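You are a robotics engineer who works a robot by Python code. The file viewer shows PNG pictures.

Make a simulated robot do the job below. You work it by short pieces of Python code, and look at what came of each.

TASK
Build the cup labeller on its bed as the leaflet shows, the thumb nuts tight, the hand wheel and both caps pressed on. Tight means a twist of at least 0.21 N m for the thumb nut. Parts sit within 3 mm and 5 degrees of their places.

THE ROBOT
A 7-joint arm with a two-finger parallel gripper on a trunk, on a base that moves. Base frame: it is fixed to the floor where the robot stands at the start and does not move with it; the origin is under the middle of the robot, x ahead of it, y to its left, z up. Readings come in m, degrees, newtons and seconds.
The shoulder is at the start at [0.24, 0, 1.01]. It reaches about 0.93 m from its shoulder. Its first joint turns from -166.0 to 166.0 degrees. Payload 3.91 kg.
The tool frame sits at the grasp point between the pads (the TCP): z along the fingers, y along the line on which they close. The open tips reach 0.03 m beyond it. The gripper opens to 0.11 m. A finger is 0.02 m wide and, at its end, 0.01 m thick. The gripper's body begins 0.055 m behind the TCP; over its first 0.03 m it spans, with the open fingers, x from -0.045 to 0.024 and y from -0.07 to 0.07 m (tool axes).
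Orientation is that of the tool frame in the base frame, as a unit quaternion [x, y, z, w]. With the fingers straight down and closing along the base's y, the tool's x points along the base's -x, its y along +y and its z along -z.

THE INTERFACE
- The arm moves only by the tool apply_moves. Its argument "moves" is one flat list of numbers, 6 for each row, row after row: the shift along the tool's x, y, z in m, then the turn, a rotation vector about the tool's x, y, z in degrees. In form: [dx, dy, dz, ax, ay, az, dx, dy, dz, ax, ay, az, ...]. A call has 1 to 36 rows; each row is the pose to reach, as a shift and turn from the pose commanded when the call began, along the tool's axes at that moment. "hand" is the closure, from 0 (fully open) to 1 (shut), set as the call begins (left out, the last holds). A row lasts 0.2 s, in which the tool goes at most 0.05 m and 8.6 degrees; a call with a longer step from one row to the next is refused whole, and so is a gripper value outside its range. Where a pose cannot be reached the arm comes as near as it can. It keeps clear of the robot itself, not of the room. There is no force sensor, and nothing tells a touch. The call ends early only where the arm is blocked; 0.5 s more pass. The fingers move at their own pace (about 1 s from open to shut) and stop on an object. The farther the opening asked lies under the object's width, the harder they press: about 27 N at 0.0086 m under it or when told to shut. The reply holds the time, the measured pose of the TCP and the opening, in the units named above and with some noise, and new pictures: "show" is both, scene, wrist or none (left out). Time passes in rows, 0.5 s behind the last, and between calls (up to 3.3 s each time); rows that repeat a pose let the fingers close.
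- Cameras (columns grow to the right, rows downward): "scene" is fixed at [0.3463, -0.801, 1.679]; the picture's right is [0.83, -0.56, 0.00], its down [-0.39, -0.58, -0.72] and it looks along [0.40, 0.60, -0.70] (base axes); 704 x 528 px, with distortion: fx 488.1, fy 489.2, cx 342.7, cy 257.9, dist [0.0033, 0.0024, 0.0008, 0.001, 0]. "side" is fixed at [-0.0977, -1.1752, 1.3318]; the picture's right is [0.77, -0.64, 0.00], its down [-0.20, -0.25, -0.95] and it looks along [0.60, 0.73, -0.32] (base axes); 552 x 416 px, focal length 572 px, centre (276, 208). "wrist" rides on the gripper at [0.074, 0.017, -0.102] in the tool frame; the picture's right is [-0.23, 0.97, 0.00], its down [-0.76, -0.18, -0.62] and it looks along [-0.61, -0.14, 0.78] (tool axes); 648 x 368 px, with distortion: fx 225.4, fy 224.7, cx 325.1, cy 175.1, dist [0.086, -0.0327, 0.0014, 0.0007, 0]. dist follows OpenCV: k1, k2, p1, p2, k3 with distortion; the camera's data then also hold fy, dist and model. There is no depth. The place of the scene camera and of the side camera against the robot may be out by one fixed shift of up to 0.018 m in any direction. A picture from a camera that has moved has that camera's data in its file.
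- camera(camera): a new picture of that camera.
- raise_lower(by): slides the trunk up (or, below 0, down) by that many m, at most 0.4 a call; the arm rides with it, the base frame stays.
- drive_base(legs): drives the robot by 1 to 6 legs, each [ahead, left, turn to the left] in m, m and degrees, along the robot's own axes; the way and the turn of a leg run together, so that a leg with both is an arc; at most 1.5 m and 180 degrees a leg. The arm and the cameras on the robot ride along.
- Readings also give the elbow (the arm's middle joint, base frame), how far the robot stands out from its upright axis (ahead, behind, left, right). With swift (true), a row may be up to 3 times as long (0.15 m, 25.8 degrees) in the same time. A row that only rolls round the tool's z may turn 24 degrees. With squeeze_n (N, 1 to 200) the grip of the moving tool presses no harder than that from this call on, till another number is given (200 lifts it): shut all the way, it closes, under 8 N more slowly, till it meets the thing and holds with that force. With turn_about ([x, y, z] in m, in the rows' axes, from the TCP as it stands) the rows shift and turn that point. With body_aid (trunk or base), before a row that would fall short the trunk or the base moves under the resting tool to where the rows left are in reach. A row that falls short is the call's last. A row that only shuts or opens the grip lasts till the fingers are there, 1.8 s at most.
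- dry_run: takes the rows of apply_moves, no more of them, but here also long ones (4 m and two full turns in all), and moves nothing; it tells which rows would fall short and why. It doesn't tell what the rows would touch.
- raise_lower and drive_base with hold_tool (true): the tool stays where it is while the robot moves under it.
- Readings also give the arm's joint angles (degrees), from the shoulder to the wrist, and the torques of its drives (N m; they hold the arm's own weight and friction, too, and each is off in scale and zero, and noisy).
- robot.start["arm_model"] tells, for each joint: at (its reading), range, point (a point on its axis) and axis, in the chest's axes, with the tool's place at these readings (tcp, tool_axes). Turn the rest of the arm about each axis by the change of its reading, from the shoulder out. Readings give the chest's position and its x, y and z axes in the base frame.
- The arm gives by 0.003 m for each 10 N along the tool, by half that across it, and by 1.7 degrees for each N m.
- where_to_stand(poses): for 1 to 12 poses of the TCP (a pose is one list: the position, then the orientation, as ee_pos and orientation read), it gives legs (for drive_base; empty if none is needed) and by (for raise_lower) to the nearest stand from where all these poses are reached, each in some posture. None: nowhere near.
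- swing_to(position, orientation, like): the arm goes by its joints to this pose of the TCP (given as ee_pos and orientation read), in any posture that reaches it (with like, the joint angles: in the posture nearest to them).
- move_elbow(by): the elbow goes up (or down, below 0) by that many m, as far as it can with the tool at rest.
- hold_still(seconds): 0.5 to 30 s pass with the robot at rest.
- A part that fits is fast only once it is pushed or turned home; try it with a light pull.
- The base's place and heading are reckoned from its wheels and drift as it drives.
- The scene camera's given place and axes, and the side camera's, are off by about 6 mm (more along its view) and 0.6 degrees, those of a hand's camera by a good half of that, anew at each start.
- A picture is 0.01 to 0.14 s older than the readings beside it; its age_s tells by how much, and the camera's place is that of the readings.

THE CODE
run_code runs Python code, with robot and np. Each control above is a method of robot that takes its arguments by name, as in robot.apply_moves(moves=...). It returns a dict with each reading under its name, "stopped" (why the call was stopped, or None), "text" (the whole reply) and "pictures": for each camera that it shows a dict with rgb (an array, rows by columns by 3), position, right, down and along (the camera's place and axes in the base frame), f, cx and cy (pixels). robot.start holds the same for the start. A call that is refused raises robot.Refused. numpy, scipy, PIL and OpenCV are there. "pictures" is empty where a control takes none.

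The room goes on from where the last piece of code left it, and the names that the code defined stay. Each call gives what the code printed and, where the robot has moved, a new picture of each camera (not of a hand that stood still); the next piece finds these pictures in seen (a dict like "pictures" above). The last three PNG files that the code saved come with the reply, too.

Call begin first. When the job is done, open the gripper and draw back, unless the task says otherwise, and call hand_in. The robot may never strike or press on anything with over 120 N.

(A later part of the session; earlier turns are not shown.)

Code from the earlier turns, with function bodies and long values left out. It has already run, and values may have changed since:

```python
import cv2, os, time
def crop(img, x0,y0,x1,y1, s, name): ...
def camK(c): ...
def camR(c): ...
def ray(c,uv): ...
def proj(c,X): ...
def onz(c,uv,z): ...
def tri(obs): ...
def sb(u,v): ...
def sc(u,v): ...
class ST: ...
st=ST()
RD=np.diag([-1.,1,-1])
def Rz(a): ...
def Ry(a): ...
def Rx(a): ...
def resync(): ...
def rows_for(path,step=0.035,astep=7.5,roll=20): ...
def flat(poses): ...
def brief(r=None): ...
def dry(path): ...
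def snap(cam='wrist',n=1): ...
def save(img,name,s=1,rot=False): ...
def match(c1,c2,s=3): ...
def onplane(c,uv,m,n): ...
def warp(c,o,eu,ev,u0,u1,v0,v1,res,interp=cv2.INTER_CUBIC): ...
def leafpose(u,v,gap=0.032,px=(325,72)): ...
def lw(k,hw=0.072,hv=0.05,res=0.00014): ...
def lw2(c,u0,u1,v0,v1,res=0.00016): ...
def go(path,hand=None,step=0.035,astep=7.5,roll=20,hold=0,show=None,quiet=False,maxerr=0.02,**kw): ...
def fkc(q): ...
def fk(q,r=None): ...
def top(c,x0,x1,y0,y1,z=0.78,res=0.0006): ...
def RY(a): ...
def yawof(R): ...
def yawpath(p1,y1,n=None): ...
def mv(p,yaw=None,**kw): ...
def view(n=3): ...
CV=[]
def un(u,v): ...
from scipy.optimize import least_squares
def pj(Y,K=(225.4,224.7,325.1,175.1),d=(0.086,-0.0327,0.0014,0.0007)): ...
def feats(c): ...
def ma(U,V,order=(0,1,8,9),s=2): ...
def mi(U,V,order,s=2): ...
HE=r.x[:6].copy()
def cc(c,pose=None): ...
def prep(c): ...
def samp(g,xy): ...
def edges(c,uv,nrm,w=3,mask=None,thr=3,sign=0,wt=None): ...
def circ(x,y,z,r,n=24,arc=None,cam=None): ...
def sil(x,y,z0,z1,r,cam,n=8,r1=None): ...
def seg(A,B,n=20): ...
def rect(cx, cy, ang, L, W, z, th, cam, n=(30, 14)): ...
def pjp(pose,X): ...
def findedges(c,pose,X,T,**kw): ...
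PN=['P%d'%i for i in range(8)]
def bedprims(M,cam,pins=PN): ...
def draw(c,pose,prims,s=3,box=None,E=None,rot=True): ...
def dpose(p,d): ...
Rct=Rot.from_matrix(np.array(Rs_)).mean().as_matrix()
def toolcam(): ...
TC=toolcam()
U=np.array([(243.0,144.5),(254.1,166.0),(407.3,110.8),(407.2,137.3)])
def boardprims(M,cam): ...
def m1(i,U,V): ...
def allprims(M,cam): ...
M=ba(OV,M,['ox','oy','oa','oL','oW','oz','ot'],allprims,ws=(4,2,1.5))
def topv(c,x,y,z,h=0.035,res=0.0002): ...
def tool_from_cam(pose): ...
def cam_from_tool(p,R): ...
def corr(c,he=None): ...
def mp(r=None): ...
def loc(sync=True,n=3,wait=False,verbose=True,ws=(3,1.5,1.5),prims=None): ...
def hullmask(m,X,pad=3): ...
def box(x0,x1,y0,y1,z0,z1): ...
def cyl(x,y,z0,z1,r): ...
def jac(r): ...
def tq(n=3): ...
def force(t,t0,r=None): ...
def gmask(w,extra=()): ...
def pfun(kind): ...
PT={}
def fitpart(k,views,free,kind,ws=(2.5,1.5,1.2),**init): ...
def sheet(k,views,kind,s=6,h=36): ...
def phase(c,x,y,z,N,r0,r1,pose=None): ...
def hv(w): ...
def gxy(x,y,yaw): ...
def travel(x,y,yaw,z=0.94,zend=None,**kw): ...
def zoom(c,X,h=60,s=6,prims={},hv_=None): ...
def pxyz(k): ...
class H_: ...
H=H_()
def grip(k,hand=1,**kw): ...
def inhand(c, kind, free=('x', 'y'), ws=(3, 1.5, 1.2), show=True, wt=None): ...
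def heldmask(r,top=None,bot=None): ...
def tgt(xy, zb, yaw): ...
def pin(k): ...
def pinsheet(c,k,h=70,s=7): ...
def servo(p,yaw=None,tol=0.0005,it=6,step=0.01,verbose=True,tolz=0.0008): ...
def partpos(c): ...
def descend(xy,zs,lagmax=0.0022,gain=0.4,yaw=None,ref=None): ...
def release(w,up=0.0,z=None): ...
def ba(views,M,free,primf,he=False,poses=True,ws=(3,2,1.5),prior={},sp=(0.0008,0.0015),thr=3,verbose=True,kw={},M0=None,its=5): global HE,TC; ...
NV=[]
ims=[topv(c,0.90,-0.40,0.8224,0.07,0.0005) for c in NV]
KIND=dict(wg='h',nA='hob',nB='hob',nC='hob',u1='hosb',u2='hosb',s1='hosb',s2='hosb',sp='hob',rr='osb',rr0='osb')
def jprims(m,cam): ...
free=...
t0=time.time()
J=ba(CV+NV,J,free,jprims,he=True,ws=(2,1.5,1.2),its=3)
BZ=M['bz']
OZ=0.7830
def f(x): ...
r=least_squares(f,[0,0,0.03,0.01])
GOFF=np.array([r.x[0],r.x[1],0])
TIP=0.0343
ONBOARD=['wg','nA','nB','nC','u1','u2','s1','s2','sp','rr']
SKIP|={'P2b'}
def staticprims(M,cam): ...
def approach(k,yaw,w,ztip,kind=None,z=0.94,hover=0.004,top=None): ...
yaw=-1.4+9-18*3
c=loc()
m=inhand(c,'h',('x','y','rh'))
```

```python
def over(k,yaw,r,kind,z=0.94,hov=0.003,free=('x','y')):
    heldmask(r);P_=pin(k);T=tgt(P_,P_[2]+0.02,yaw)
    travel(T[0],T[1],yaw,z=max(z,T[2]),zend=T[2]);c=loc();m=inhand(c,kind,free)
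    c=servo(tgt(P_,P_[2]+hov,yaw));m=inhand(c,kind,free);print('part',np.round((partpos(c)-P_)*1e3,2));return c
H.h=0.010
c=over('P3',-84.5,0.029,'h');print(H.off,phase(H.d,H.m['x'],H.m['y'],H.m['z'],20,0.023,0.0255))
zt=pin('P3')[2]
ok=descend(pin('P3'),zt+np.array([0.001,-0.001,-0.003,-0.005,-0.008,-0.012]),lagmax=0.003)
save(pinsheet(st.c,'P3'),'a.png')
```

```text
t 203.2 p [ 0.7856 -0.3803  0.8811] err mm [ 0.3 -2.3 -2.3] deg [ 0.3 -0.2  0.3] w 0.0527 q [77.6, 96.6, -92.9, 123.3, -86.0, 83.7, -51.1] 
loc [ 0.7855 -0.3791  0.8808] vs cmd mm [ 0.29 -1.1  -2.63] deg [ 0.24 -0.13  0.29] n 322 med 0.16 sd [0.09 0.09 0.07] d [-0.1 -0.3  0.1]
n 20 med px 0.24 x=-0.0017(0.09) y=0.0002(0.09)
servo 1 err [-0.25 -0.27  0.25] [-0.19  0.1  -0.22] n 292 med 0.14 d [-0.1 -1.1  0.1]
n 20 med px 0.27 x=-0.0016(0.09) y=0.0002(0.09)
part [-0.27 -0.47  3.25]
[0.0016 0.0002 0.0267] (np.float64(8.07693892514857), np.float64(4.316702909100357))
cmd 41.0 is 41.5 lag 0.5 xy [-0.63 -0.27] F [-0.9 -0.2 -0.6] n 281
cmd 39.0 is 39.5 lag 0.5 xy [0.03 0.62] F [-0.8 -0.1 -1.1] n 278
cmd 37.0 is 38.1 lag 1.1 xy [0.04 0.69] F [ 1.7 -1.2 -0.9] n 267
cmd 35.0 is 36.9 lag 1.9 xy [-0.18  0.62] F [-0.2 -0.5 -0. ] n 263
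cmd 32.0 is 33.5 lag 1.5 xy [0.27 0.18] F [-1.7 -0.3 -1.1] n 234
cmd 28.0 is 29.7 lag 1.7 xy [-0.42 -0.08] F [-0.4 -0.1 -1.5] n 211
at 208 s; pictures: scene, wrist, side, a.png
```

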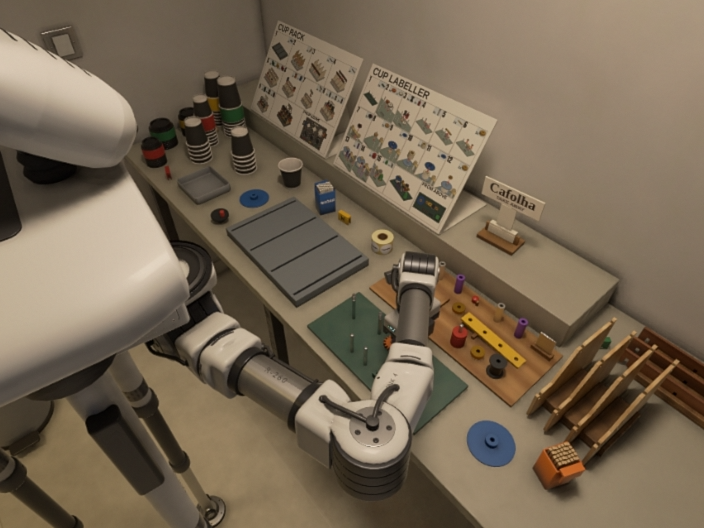

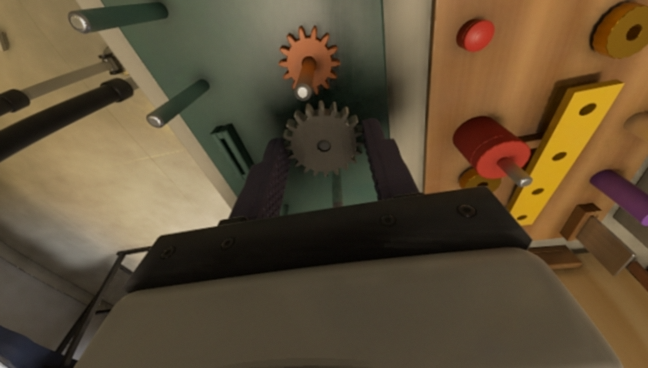

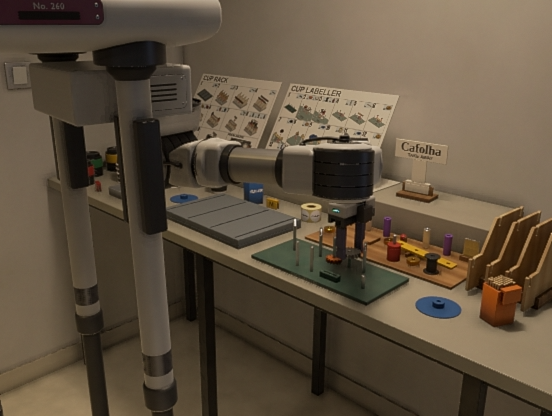

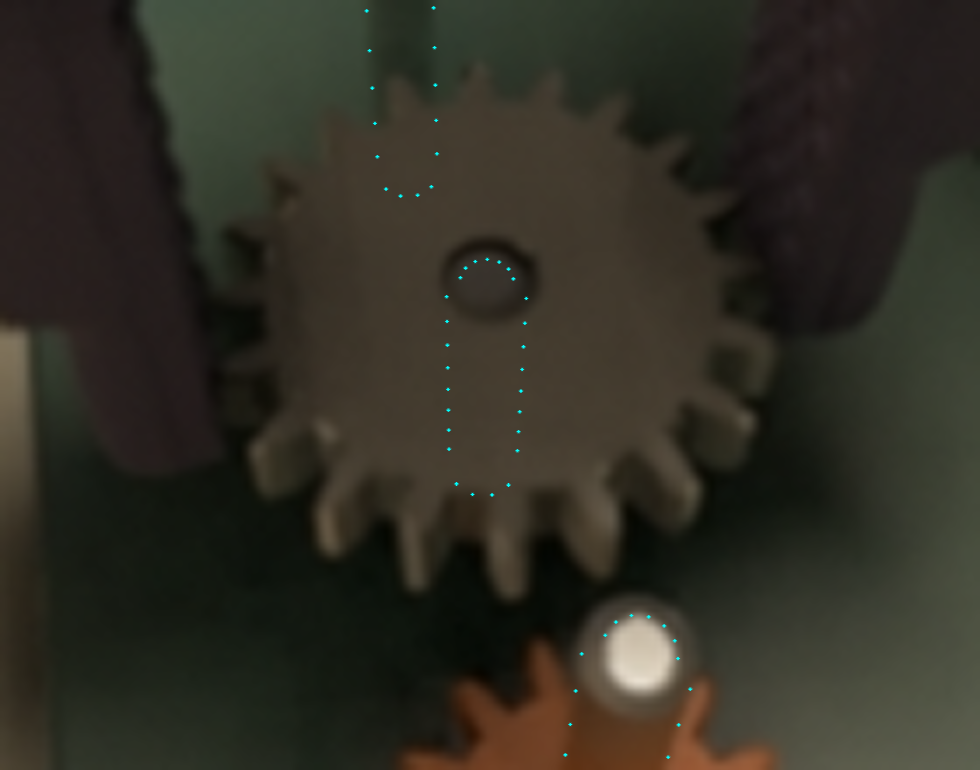

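```python
st.p[2]=st.c['tool'][0][2]
ok=descend(pin('P3'),BZ+np.array([0.022,0.015,0.012,0.009,0.007,0.004,0.002,0.000]),gain=0.3,lagmax=0.003)
print(partpos(st.c)[2]-BZ)
save(zoom(st.c,[M['P3x'],M['P3y']+0.015,BZ+0.01],80,6,{},65),'a.png')
```

```text
cmd 22.0 is 22.3 lag 0.3 xy [-0.2  0.6] F [0.7 0.2 0.8] n 174
cmd 15.0 is 16.0 lag 1.0 xy [-0.35  0.34] F [ 2.2 -1.1  0.7] n 149
cmd 12.0 is 12.5 lag 0.5 xy [-0.38  0.36] F [ 1.8 -2.1  2.3] n 147
cmd 9.0 is 8.9 lag -0.1 xy [-0.36  0.33] F [ 2.1 -1.8  1.5] n 137
cmd 7.0 is 7.6 lag 0.6 xy [-0.37  0.35] F [ 0.1 -0.9  1.2] n 133
cmd 4.0 is 4.2 lag 0.2 xy [-0.44  0.22] F [ 0.5 -1.   0.6] n 128
cmd 2.0 is 2.1 lag 0.1 xy [-0.42 -0.1 ] F [3.8 0.3 0.1] n 124
cmd 0.0 is 0.5 lag 0.5 xy [-0.41 -0.16] F [ 0.7 -0.3  1.5] n 120
0.00047921899542191504
at 212 s; pictures: scene, wrist, side, a.png
```

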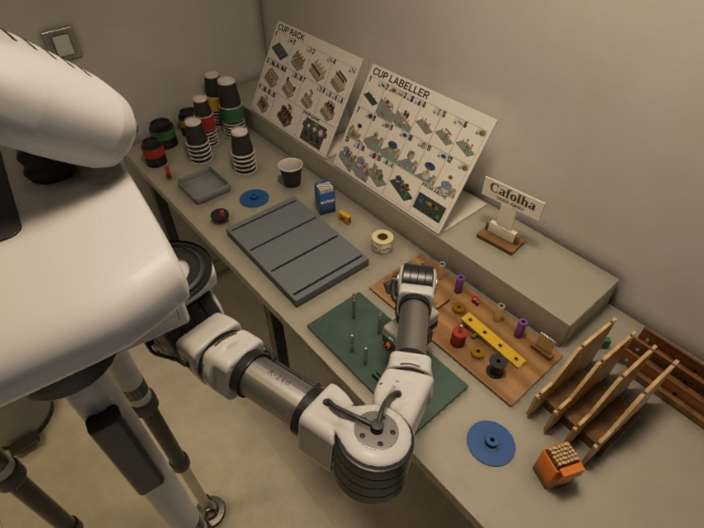

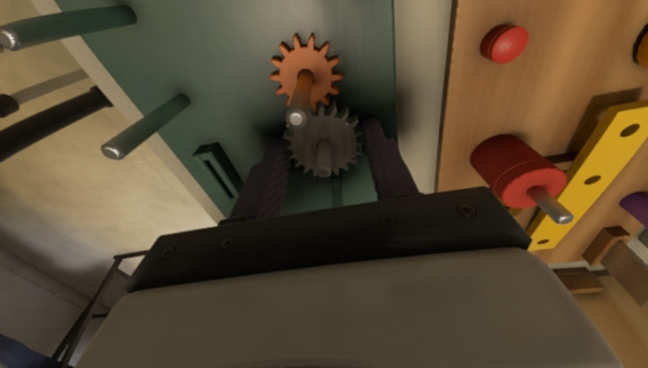

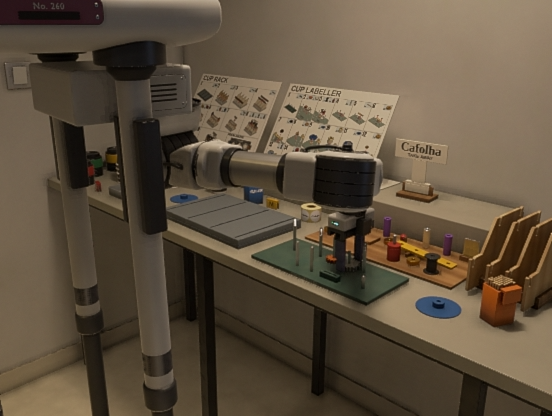

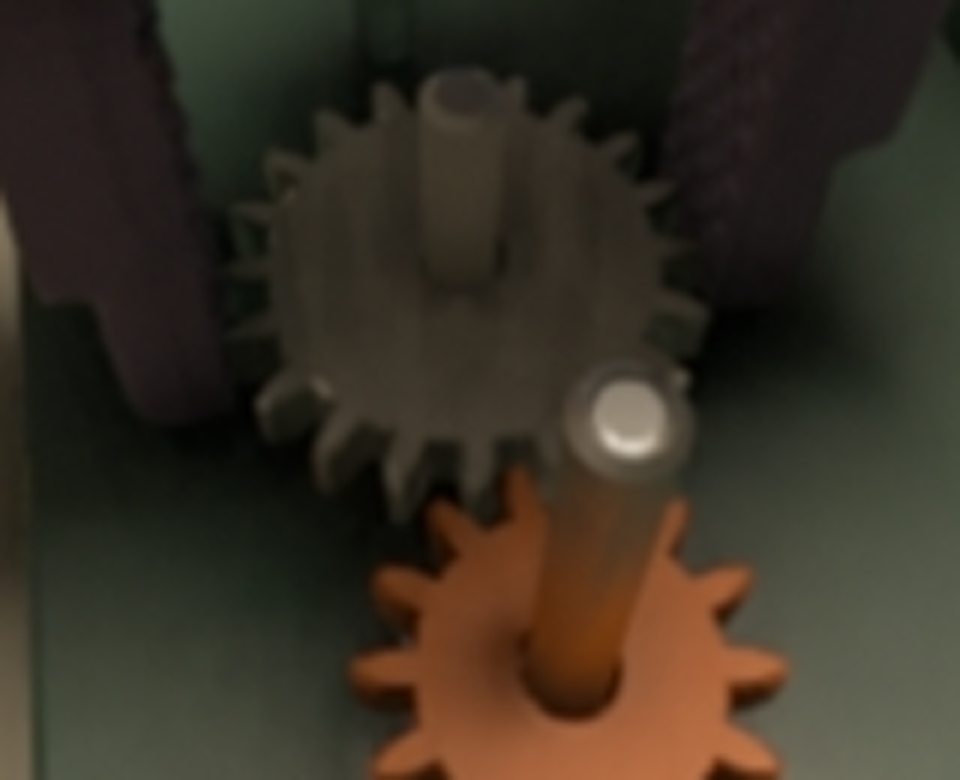

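```python
release(0.064,z=0.90);SKIP|={'P3b'}
c=approach('sp',-84,0.048,OZ+0.0012,kind='ho')
c=grip('sp');inhand(c,'ho',('x','y'))
mv(st.p+[0,0,0.03],step=0.01);c=loc();m=inhand(c,'ho',('x','y','z'))
save(zoom(H.d,[m['x'],m['y'],m['z']-0.015],70,6,pfun('hob')(m,H.d['pose'][0]),55),'b.png')
```

```text
t 215.3 p [ 0.7855 -0.379   0.9017] err mm [ 0.8 -0.7  1.7] deg [-0.1  0.1 -0.2] w 0.0637 q [77.5, 98.7, -90.9, 123.2, -83.3, 84.7, -50.7] 
t 219.0 p [ 0.9146 -0.5099  0.8807] err mm [-1.9 -2.1 -1.3] deg [-0.1  0.1 -0.2] w 0.0477 q [67.9, 94.8, -94.4, 86.7, -85.0, 86.0, -78.0] 
loc [ 0.9149 -0.509   0.8809] vs cmd mm [-1.51 -1.22 -1.09] deg [-0.06  0.22 -0.26] n 200 med 0.22 sd [0.13 0.14 0.07] d [0.7 0.2 0.5]
sp n 51 med px 0.14 x=0.9168(0.05) y=-0.5060(0.06)
servo 1 err [ 0.13  0.75 -0.  ] [-0.02  0.12  0.24] n 201 med 0.22 d [ 0.4 -0.1  0.4]
sp n 51 med px 0.18 x=0.9167(0.05) y=-0.5060(0.05)
servo 1 err [0.23 0.28 0.44] [-0.11  0.07  0.02] n 140 med 0.32 d [-0.8  1.2 -1.6]
grip w 0.035 top dz in tool -0.0037 tool [ 0.9167 -0.5075  0.819 ]
n 21 med px 0.11 x=-0.0014(0.07) y=0.0002(0.09)
t 225.9 p [ 0.9176 -0.5057  0.8494] err mm [1.1 2.  0.9] deg [-0.1  0.1 -0.2] w 0.035 q [67.3, 92.3, -96.0, 86.6, -87.4, 84.2, -77.4] 
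loc [ 0.9168 -0.5055  0.8495] vs cmd mm [0.24 2.14 0.97] deg [-0.08  0.07 -0.28] n 197 med 0.23 sd [0.1  0.11 0.06] d [-0.7 -1.5  0.1]
n 19 med px 0.13 x=-0.0003(0.52) y=-0.0001(0.14) z=0.0025(0.56)
at 226 s; pictures: scene, wrist, side, a.png, b.png
```

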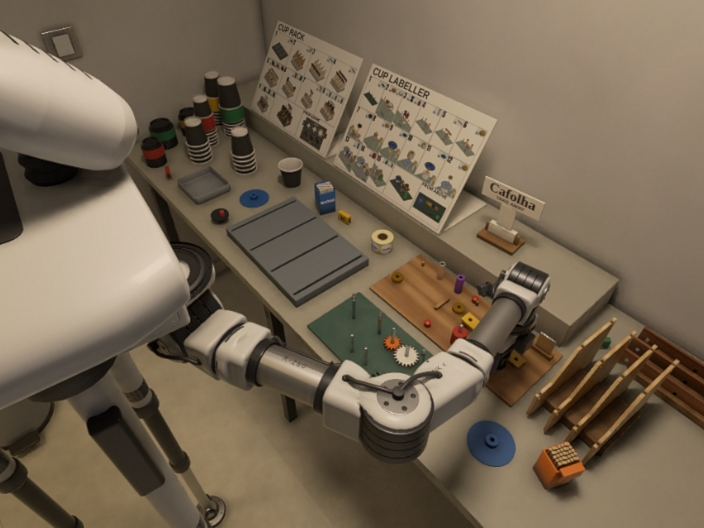

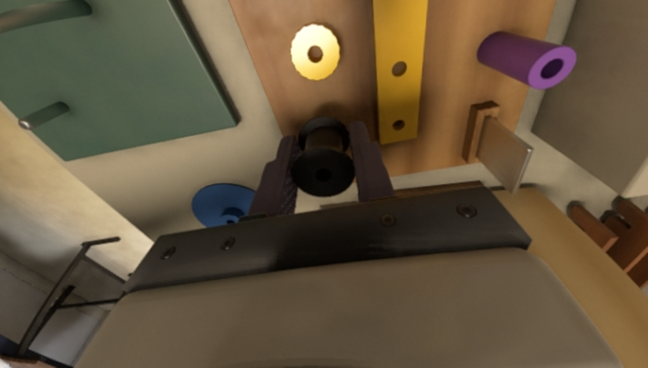

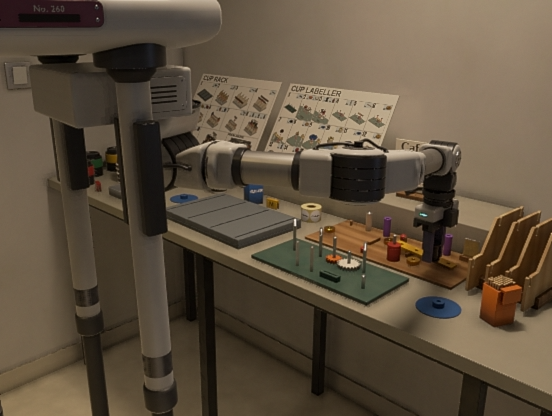

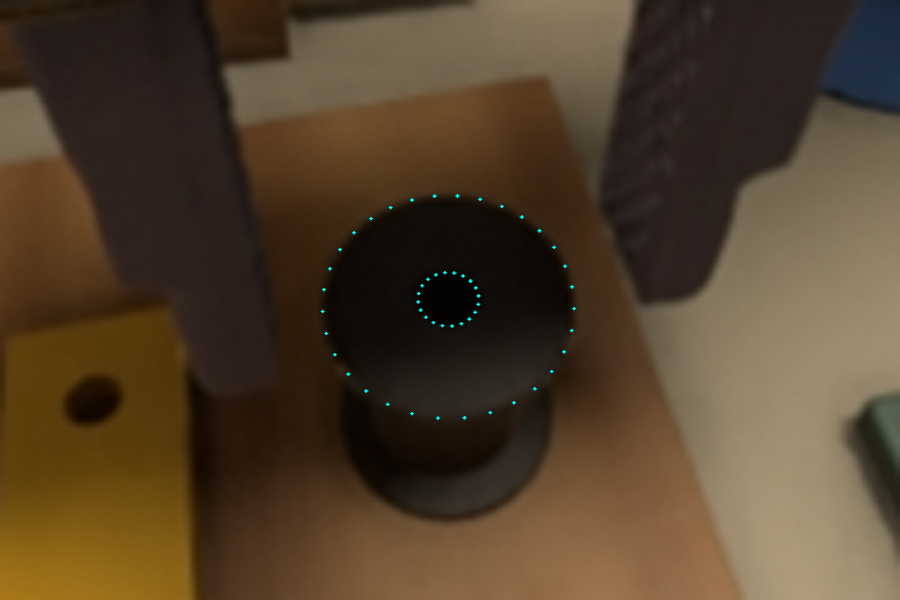

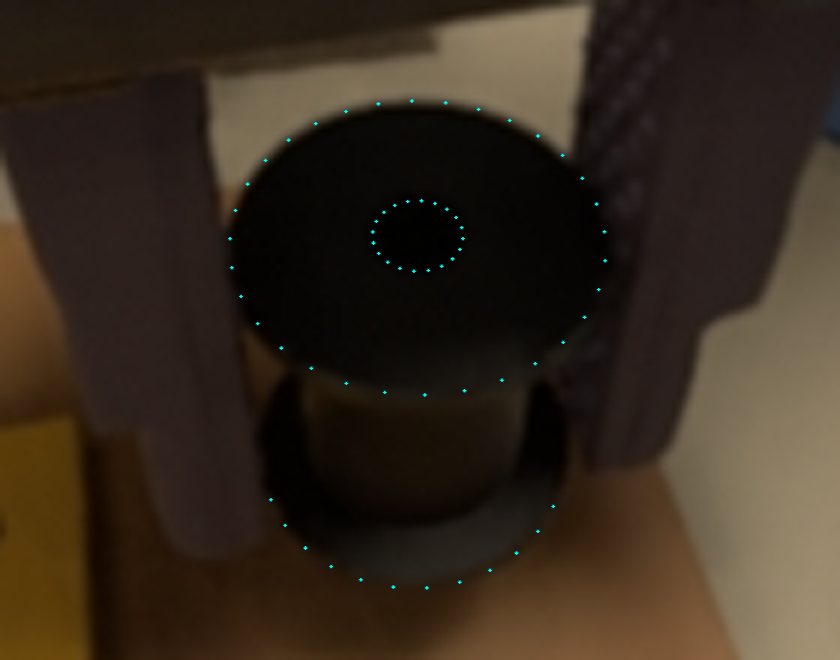

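```python
def pfun(kind):
    def f(m,cam):
        x,y,z=m['x'],m['y'],m['z'];o={};tx,ty=m.get('tx',0),m.get('ty',0);Hh=m.get('H',0.01)
        def T(a):
            X=a[0].copy();d=X-[x,y,z];s=-d[:,2]/Hh
            X[:,0]+=s*tx;X[:,1]+=s*ty;X[:,2]+=(d[:,0]*tx+d[:,1]*ty)/Hh
            return X,a[1]
        if 'h' in kind: o['h']=T(circ(x,y,z,m['rh'],20))
        if 'o' in kind: o['o']=T(circ(x,y,z,m['r'],32))
        if 'f' in kind: o['f']=T(circ(x,y,z,m['r'],18,arc=(95,265),cam=cam))
        if 's' in kind: o['s']=T(sil(x,y,z-Hh+0.003,z-0.003,m['r'],cam,10))
        if 'b' in kind: o['b']=T(circ(x,y,z-Hh,m['r'],16,arc=(-75,75),cam=cam))
        return o
    return f
def inhand(c,kind,free=('x','y'),ws=(3,1.5,1.2),show=True,thr=2):
    k=H.k;d=dict(rgb=c['rgb'],pose=cam_from_tool(np.zeros(3),RD),mask=gmask(st.r['width']))
    m=dict(PT[k]);m.update(x=-GOFF[0],y=GOFF[1],z=-H.dz,tx=0.,ty=0.)
    if getattr(H,'m',None) and H.m['k']==k: m.update({a:H.m.get(a,0.) for a in ('x','y','z','tx','ty')})
    m=ba([d],m,list(free),pfun(kind),poses=False,ws=ws,verbose=show,thr=thr,prior=dict(tx=0.001,ty=0.001));m['k']=k;H.m=m;H.d=d
    H.off=RD.T@np.array([m['x']+m['tx'],m['y']+m['ty'],m['z']]);return m
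def handpic(kind,h=70): return zoom(H.d,[H.m['x'],H.m['y'],H.m['z']-H.h/2],h,6,pfun(kind)(H.m,H.d['pose'][0]),55)
H.m=None;H.h=PT['sp']['H'];m=inhand(c,'hob',('x','y','tx','ty'))
c=over('P2',-84,0.019,'hob',z=0.95,free=('x','y','tx','ty'))
zt=pin('P2')[2]
ok=descend(pin('P2'),zt+np.array([0.001,-0.001,-0.003,-0.005,-0.008,-0.012]),lagmax=0.003)
inhand(st.c,'hob',('x','y','tx','ty'));save(handpic('hob'),'a.png')
```

```text
n 45 med px 0.17 x=-0.0015(0.06) y=0.0002(0.08) tx=0.0001(0.13) ty=-0.0001(0.19)
t 230.0 p [ 0.7795 -0.3348  0.9039] err mm [-0.9  0.4  0.2] deg [ 0.2 -0.3  0.3] w 0.035 q [73.5, 100.0, -90.2, 126.3, -82.3, 83.6, -44.5] 
loc [ 0.7803 -0.3352  0.9033] vs cmd mm [-0.07 -0.05 -0.41] deg [ 0.22 -0.44  0.24] n 385 med 0.16 sd [0.11 0.12 0.09] d [ 0.1 -0.6 -0.3]
n 44 med px 0.27 x=-0.0012(0.06) y=-0.0002(0.07) tx=-0.0002(0.15) ty=0.0007(0.20)
servo 5 err [-0.3  -0.59  0.35] [-0.07  0.08  0.02] n 343 med 0.15 d [-0.2 -0.5  1.1]
n 47 med px 0.37 x=-0.0010(0.06) y=-0.0003(0.08) tx=0.0005(0.11) ty=0.0004(0.15)
part [-0.67 -1.62  3.35]
cmd 62.0 is 62.0 lag 0.0 xy [0.5  0.03] F [-1.  -0.7  1.1] n 340
cmd 60.0 is 60.4 lag 0.4 xy [0.66 0.1 ] F [-1.  -1.8  2.4] n 335
cmd 58.0 is 58.3 lag 0.3 xy [-0.03 -0.21] F [ 2.  -2.   1.4] n 334
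cmd 56.0 is 56.9 lag 0.9 xy [-0.08 -0.22] F [ 0.1 -4.6  1.6] n 333
cmd 53.0 is 53.4 lag 0.4 xy [ 0.29 -0.22] F [-0.5 -4.2  1.2] n 319
cmd 49.0 is 48.5 lag -0.5 xy [-0.03 -0.2 ] F [ 1.9 -1.9  0.4] n 300
n 48 med px 0.43 x=-0.0010(0.06) y=-0.0002(0.07) tx=0.0003(0.12) ty=0.0008(0.18)
at 237 s; pictures: scene, wrist, side, a.png
```

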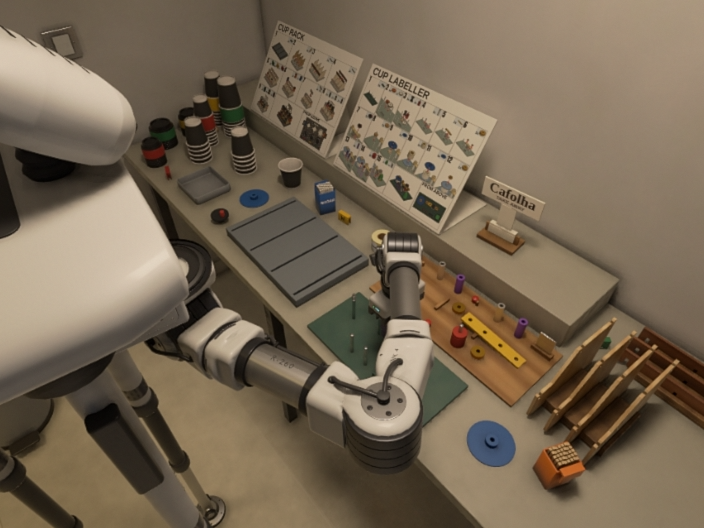

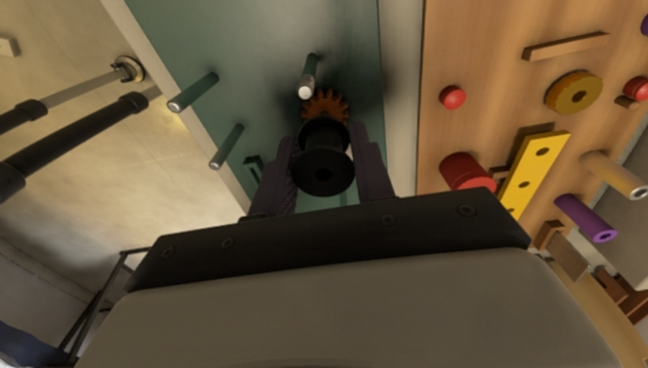

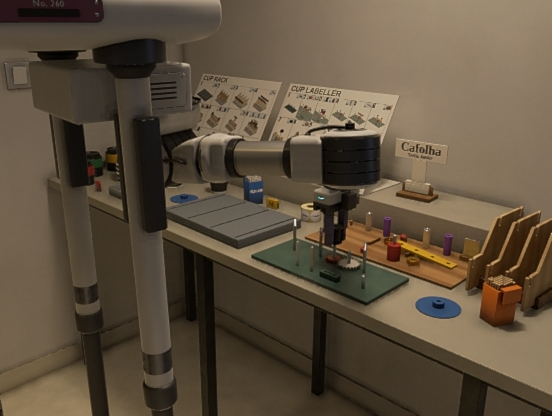

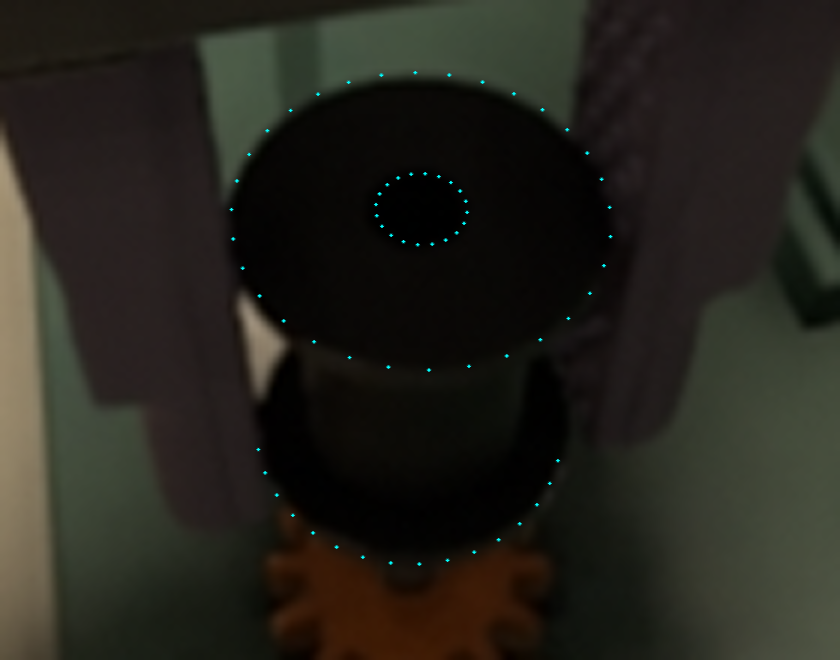

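```python
H.off=np.array([0.0013,0.0002,-0.0037])
ok=descend(pin('P2'),BZ+np.array([0.042,0.035,0.028,0.021,0.015,0.012,0.010]),gain=0.3,lagmax=0.003)
if ok:
    release(0.046,z=0.91);SKIP|={'P2s'}
    c=approach('rr',-84,0.046,OZ+0.010,kind='os',top=0.8422)
    c=grip('rr');H.h=PT['rr']['H'];inhand(c,'osb',('x','y'))
    mv(st.p+[0,0,0.04],step=0.01);c=loc();m=inhand(c,'osb',('x','y','tx','ty'));save(handpic('osb'),'b.png')
```

```text
cmd 42.0 is 42.5 lag 0.5 xy [-0.02  0.58] F [-1.5  1.   0.5] n 273
cmd 35.0 is 33.9 lag -1.1 xy [-0.41 -0.26] F [ 0.1  0.2 -1.6] n 242
cmd 28.0 is 26.6 lag -1.4 xy [ 0.16 -0.4 ] F [ 0.7  0.9 -0.6] n 233
cmd 21.0 is 20.4 lag -0.6 xy [-0.26 -0.54] F [-0.4  0.9  0.8] n 226
cmd 15.0 is 15.5 lag 0.5 xy [-0.53 -0.16] F [-0.1  0.3  1.2] n 203
cmd 12.0 is 11.9 lag -0.1 xy [-0.59 -0.06] F [0.8 0.7 0.2] n 183
cmd 10.0 is 10.4 lag 0.4 xy [-0.59 -0.02] F [0.6 0.7 0.4] n 180
t 245.1 p [ 0.7802 -0.3365  0.9088] err mm [-0.1 -1.4 -1.2] deg [-0.2 -0.   0.2] w 0.0464 q [73.2, 99.7, -90.0, 125.9, -82.1, 84.4, -44.4] 
t 248.3 p [ 0.9051 -0.4137  0.9042] err mm [ 0.6 -4.3  2.7] deg [-0.2  0.2  0.1] w 0.0464 q [64.2, 97.2, -92.5, 97.1, -83.2, 86.8, -64.2] 
loc [ 0.9057 -0.4127  0.9033] vs cmd mm [ 1.2  -3.35  1.8 ] deg [-0.13  0.26 -0.  ] n 335 med 0.19 sd [0.13 0.14 0.09] d [ 0.7 -0.8  0.1]
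rr n 39 med px 0.23 x=0.9048(0.07) y=-0.4076(0.09)
servo 3 err [ 0.15  0.47 -0.51] [-0.11  0.23  0.06] n 292 med 0.18 d [ 1.6 -0.8  0.1]
rr n 42 med px 0.21 x=0.9048(0.05) y=-0.4078(0.10)
servo 2 err [-0.62 -0.33 -0.07] [ 0.19 -0.05 -0.2 ] n 213 med 0.25 d [-0.3 -0.4 -0.6]
grip w 0.0309 top dz in tool 0.0049 tool [ 0.904  -0.4098  0.8274]
n 33 med px 0.29 x=-0.0019(0.06) y=-0.0000(0.08)
t 257.4 p [ 0.903  -0.4107  0.8684] err mm [-1.6 -1.2  1.1] deg [ 0.1 -0.1 -0.2] w 0.0309 q [64.2, 94.9, -95.6, 97.9, -85.8, 83.7, -63.3] 
loc [ 0.9036 -0.4103  0.8684] vs cmd mm [-1.01 -0.82  1.11] deg [ 0.13  0.01 -0.19] n 208 med 0.19 sd [0.12 0.13 0.08] d [ 0.4 -1.1 -0.2]
n 33 med px 0.11 x=-0.0020(0.08) y=-0.0001(0.11) tx=-0.0001(0.12) ty=0.0003(0.15)
at 257 s; pictures: scene, wrist, side, a.png, b.png
```

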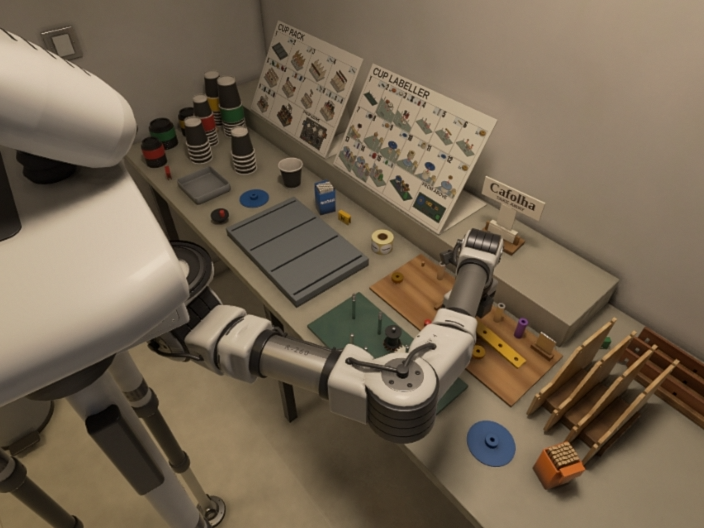

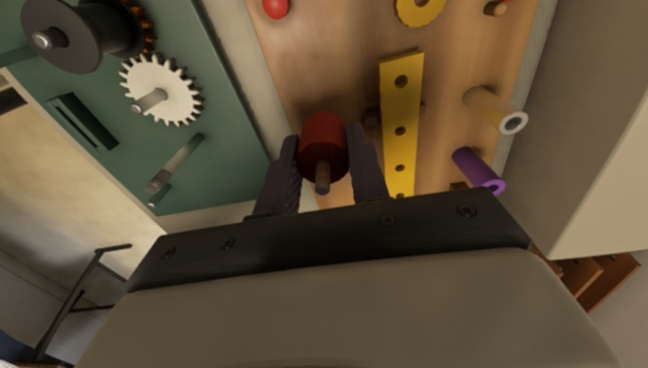

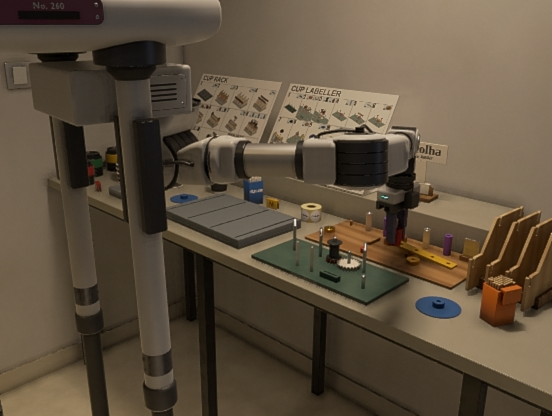

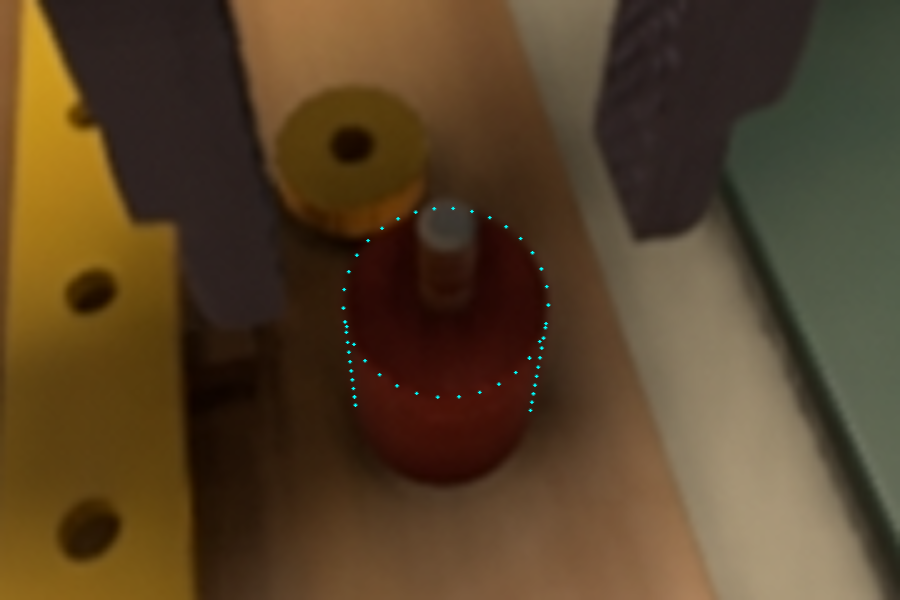

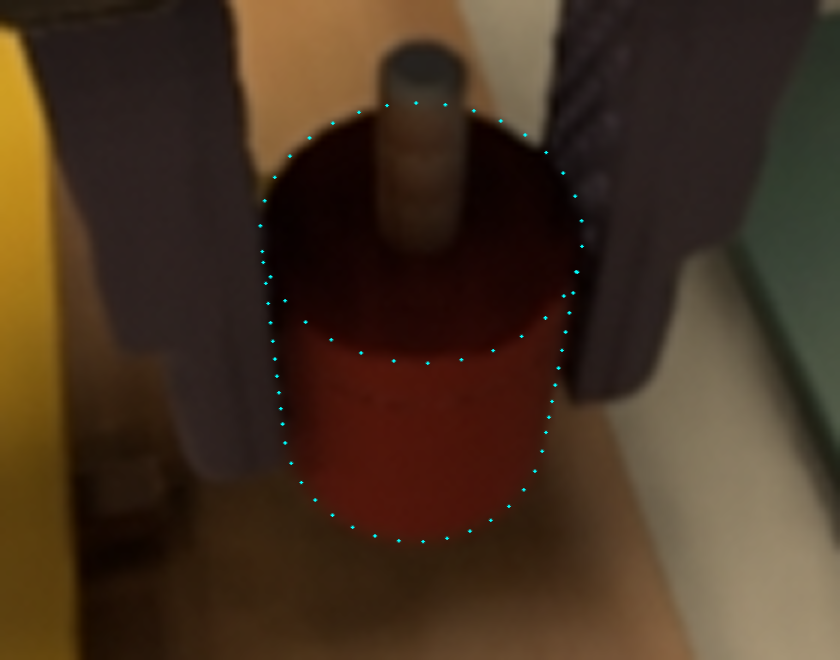

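```python
def over(k,yaw,r,kind=None,z=0.95,hov=0.003,free=('x','y'),P_=None,top=None):
    heldmask(r,top=top);P_=pin(k) if P_ is None else P_;T=tgt(P_,P_[2]+0.02,yaw)
    travel(T[0],T[1],yaw,z=max(z,T[2]),zend=T[2]);c=loc()
    if kind:
        off=H.off.copy();m0=dict(H.m);inhand(c,kind,free);print('in-hand change mm',np.round((H.off-off)*1e3,2));assert np.linalg.norm(H.off-off)<0.0015;H.off=off;H.m=m0
    c=servo(tgt(P_,P_[2]+hov,yaw));return c
def enter(k,P_=None,ds=(0.001,-0.001,-0.003,-0.005,-0.008,-0.012)):
    P_=pin(k) if P_ is None else P_
    return descend(P_,P_[2]+np.array(ds),lagmax=0.003)
c=over('P3',-84,0.017,'osb',top=-0.016)
ok=enter('P3')
if ok:
    st.p[2]=st.c['tool'][0][2]
    ok=descend(pin('P3'),BZ+np.array([0.022,0.016,0.012,0.010,0.009]),gain=0.3,lagmax=0.003)
save(pinsheet(st.c,'P3'),'a.png')
```

```text
t 261.0 p [ 0.7841 -0.3799  0.8874] err mm [-0.7 -1.2 -3.7] deg [-0.4  0.2  0.3] w 0.0309 q [77.4, 97.5, -92.5, 123.3, -85.2, 84.1, -51.6] 
loc [ 0.7848 -0.3796  0.8867] vs cmd mm [-0.01 -0.89 -4.41] deg [-0.31  0.18  0.33] n 272 med 0.16 sd [0.12 0.1  0.08] d [ 0.7 -0.3  0.4]
n 31 med px 0.19 x=-0.0019(0.06) y=-0.0003(0.08)
in-hand change mm [-0.15 -0.18  0.  ]
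servo 5 err [ 0.1  -0.24  0.58] [-0.31  0.18 -0.18] n 256 med 0.16 d [-0.9  0.6  0.6]
cmd 41.0 is 41.8 lag 0.8 xy [-0.2  -0.54] F [-1.8 -1.2  2. ] n 250
cmd 39.0 is 40.2 lag 1.2 xy [-0.13 -0.45] F [-1.4 -0.7  2.5] n 241
cmd 37.0 is 37.8 lag 0.8 xy [0.45 0.52] F [-1.1 -0.2  1.5] n 243
cmd 35.0 is 36.3 lag 1.3 xy [ 0.   -0.31] F [-3.1  1.3  2.8] n 236
cmd 32.0 is 33.4 lag 1.4 xy [0.56 0.01] F [-2.3 -0.9  0.7] n 232
cmd 28.0 is 28.8 lag 0.8 xy [0.55 0.25] F [-2.4 -1.6  1.9] n 197
cmd 22.0 is 22.9 lag 0.9 xy [-0.05 -0.31] F [ 3.1  0.5 -0.2] n 158
cmd 16.0 is 17.5 lag 1.5 xy [-0.39 -0.15] F [6.  1.4 0.6] n 135
cmd 12.0 is 13.8 lag 1.8 xy [-0.44 -0.01] F [6.  0.6 2.3] n 119
cmd 10.0 is 10.8 lag 0.8 xy [-0.42 -0.12] F [5.5 2.3 0.6] n 109
cmd 9.0 is 10.5 lag 1.5 xy [-0.44 -0.13] F [ 2.  -0.3  5.9] n 109
at 271 s; pictures: scene, wrist, side, a.png
```

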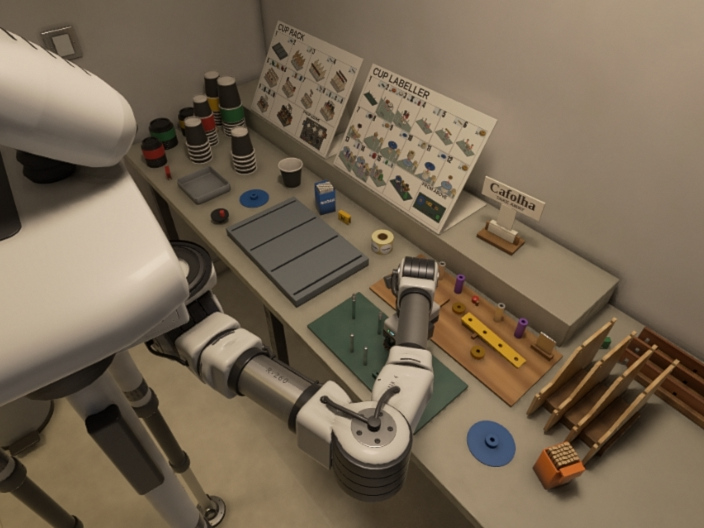

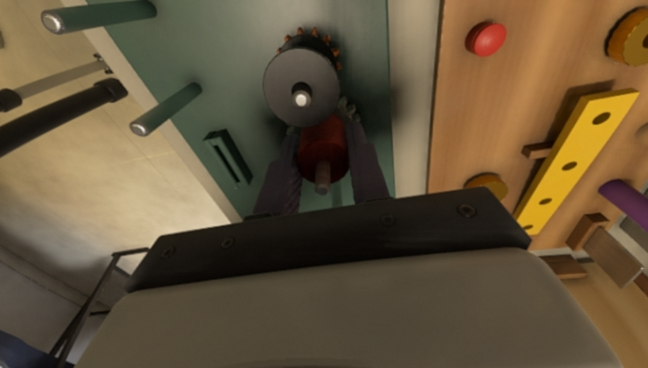

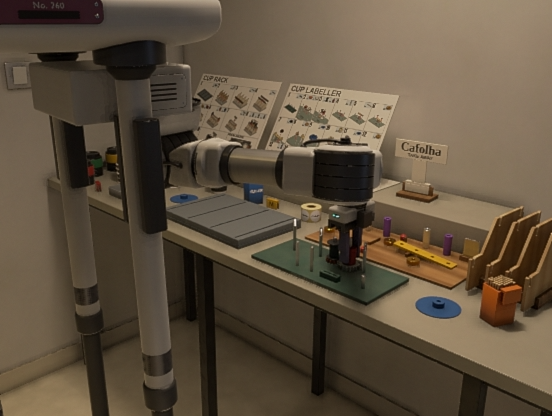

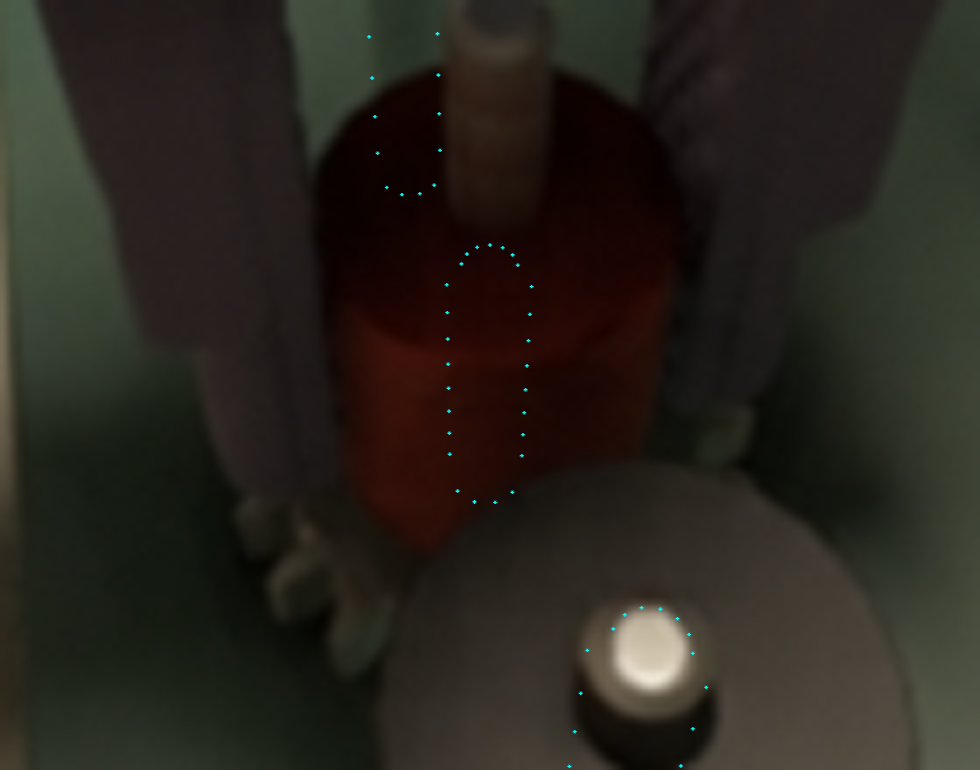

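```python
release(0.044,z=0.93);SKIP|={'P3s'}
ONBED={}
PT['spb']=dict(PT['sp'],x=M['P2x'],y=M['P2y'],z=BZ+0.050);PT['rrb']=dict(PT['rr'],x=M['P3x'],y=M['P3y'],z=BZ+0.0495)
def pickcyl(k,yaw,w,ztip,kind='hos',hk='hosb',lift=0.04):
    c=approach(k,yaw,w,ztip,kind=kind)
    c=grip(k);H.h=PT[k]['H'];H.m=None;inhand(c,hk,('x','y'))
    mv(st.p+[0,0,lift],step=0.01,quiet=True);c=loc();m=inhand(c,hk,('x','y','tx','ty'));save(handpic(hk,55),'b.png');return c
c=pickcyl('s1',0,0.034,OZ+0.018)
```

```text
t 274.3 p [ 0.787  -0.3785  0.9295] err mm [ 2.2  0.2 -0.5] deg [ 0.1  0.1 -0.1] w 0.0437 q [77.7, 100.7, -87.5, 122.4, -79.7, 86.5, -51.9] 
t 278.5 p [ 1.007  -0.2391  0.8916] err mm [-0.4  0.5 -1.5] deg [-0.2 -0.   0. ] w 0.0339 q [35.1, 93.4, -92.2, 76.4, -86.3, 88.8, -139.5] 
loc [ 1.0074 -0.2389  0.8915] vs cmd mm [ 0.05  0.71 -1.64] deg [-0.32  0.09 -0.08] n 343 med 0.17 sd [0.14 0.09 0.11] d [-0.1 -0.4  0.9]
s1 n 69 med px 0.14 x=1.0060(0.06) y=-0.2393(0.04)
servo 0 err [ 0.52  0.   -0.04] [-0.24  0.08 -0.12] n 302 med 0.18 d [-0.3 -0.8 -1. ]
s1 n 70 med px 0.18 x=1.0060(0.05) y=-0.2393(0.04)
servo 2 err [-0.3   0.39 -0.55] [ 0.16  0.24 -0.06] n 265 med 0.22 d [0.3 0.5 0. ]
grip w 0.015 top dz in tool 0.0010 tool [ 1.0073 -0.2393  0.8348]
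n 33 med px 0.14 x=-0.0014(0.05) y=0.0003(0.08)
loc [ 1.0093 -0.2397  0.8744] vs cmd mm [ 1.63 -0.06 -0.88] deg [ 0.15  0.08 -0.06] n 313 med 0.16 sd [0.13 0.08 0.1 ] d [ 0.1  0.2 -0. ]
n 37 med px 0.09 x=-0.0013(0.08) y=0.0004(0.11) tx=0.0001(0.12) ty=-0.0001(0.15)
at 285 s; pictures: scene, wrist, side, a.png, b.png
```

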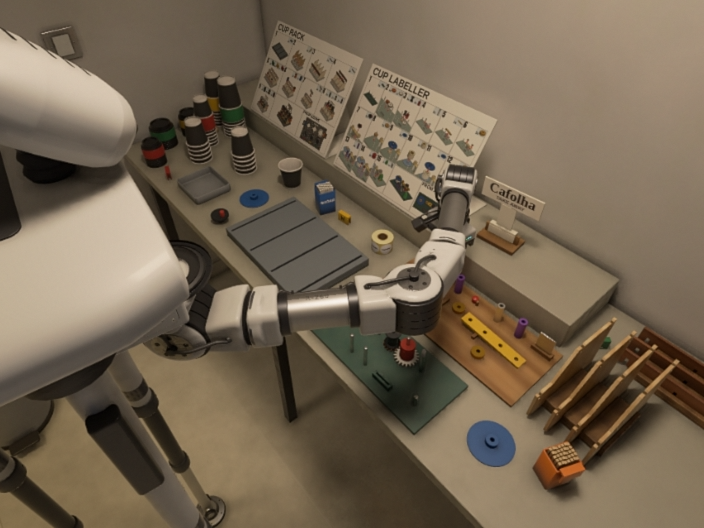

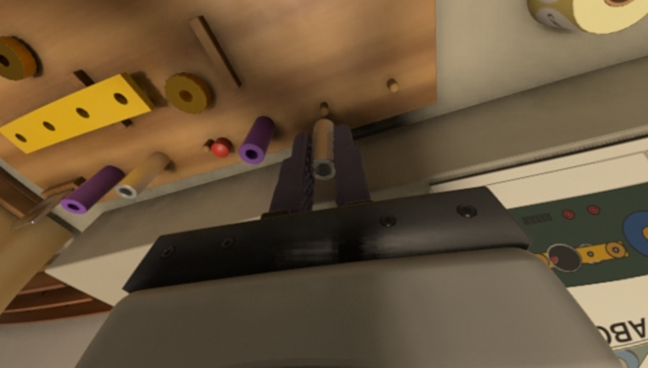

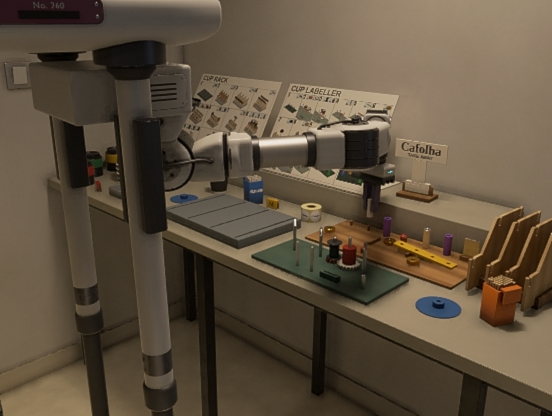

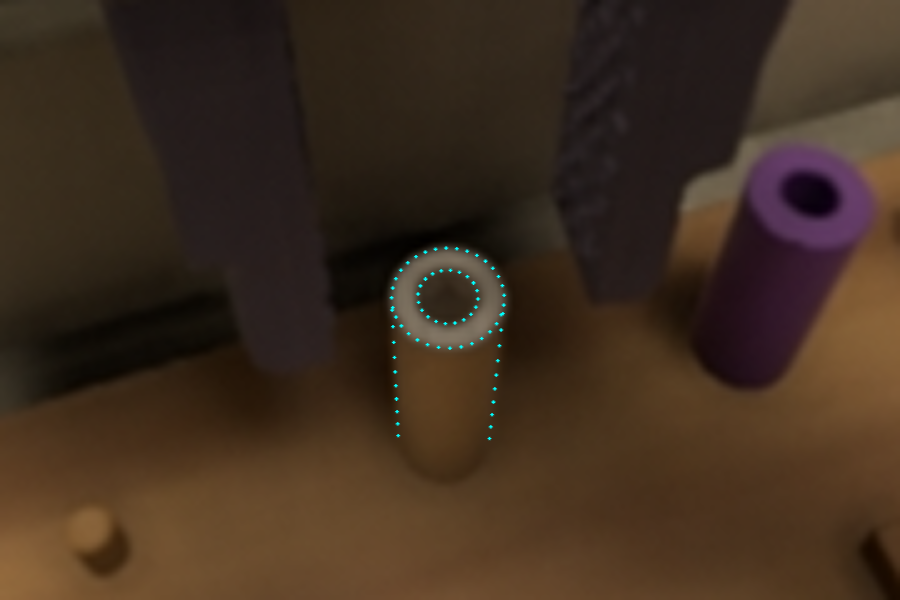

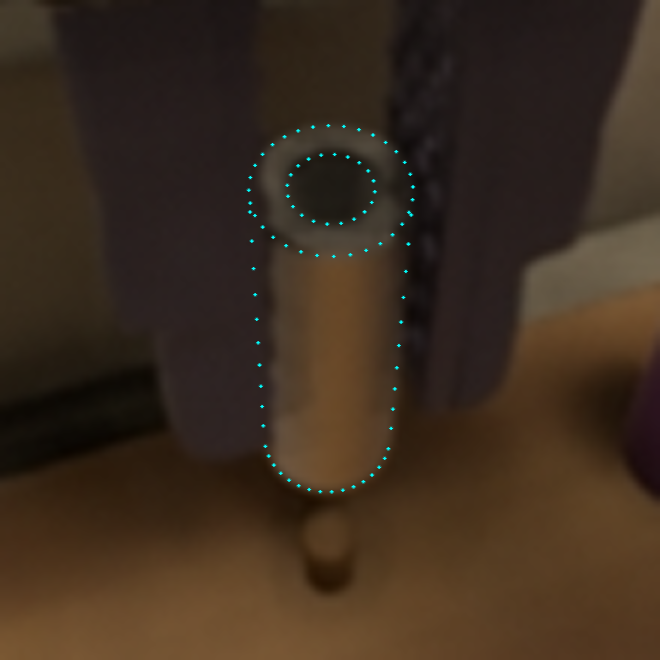

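```python
for k in ('P0','P1','P4'):
    vs=[c for c in CV+NV if np.hypot(*(c['pose'][0]-pin(k))[:2])<0.075 and c['pose'][0][2]<1.07]
    PT[k]=dict(x=M[k+'x'],y=M[k+'y'],z=M[k+'z']-0.001,r=0.0038,H=0.012)
    fitpart(k,vs,['x','y','z','r'],'o',ws=(2,1.5,1.2));print(len(vs),np.round((pxyz(k)-pin(k))*1e3,2))
    globals()['im'+k]=sheet(k,vs[:6],'o',10,14)
w=min(a.shape[1] for a in (imP0,imP1,imP4));save(np.vstack([a[:,:w] for a in (imP0,imP1,imP4)]),'a.png')
```

```text
P0 n 62 med px 0.09 x=0.7542(0.04) y=-0.2242(0.04) z=0.8697(0.13) r=0.0031(0.03)
3 [ 0.15 -0.02 -1.07]
P1 n 120 med px 0.12 x=0.7760(0.03) y=-0.2922(0.03) z=0.8600(0.11) r=0.0032(0.02)
7 [-0.03 -0.09 -0.7 ]
P4 n 90 med px 0.28 x=0.7892(0.04) y=-0.4185(0.04) z=0.8599(0.13) r=0.0031(0.03)
5 [ 0.13 -0.19 -0.87]
at 285 s; pictures: a.png
```

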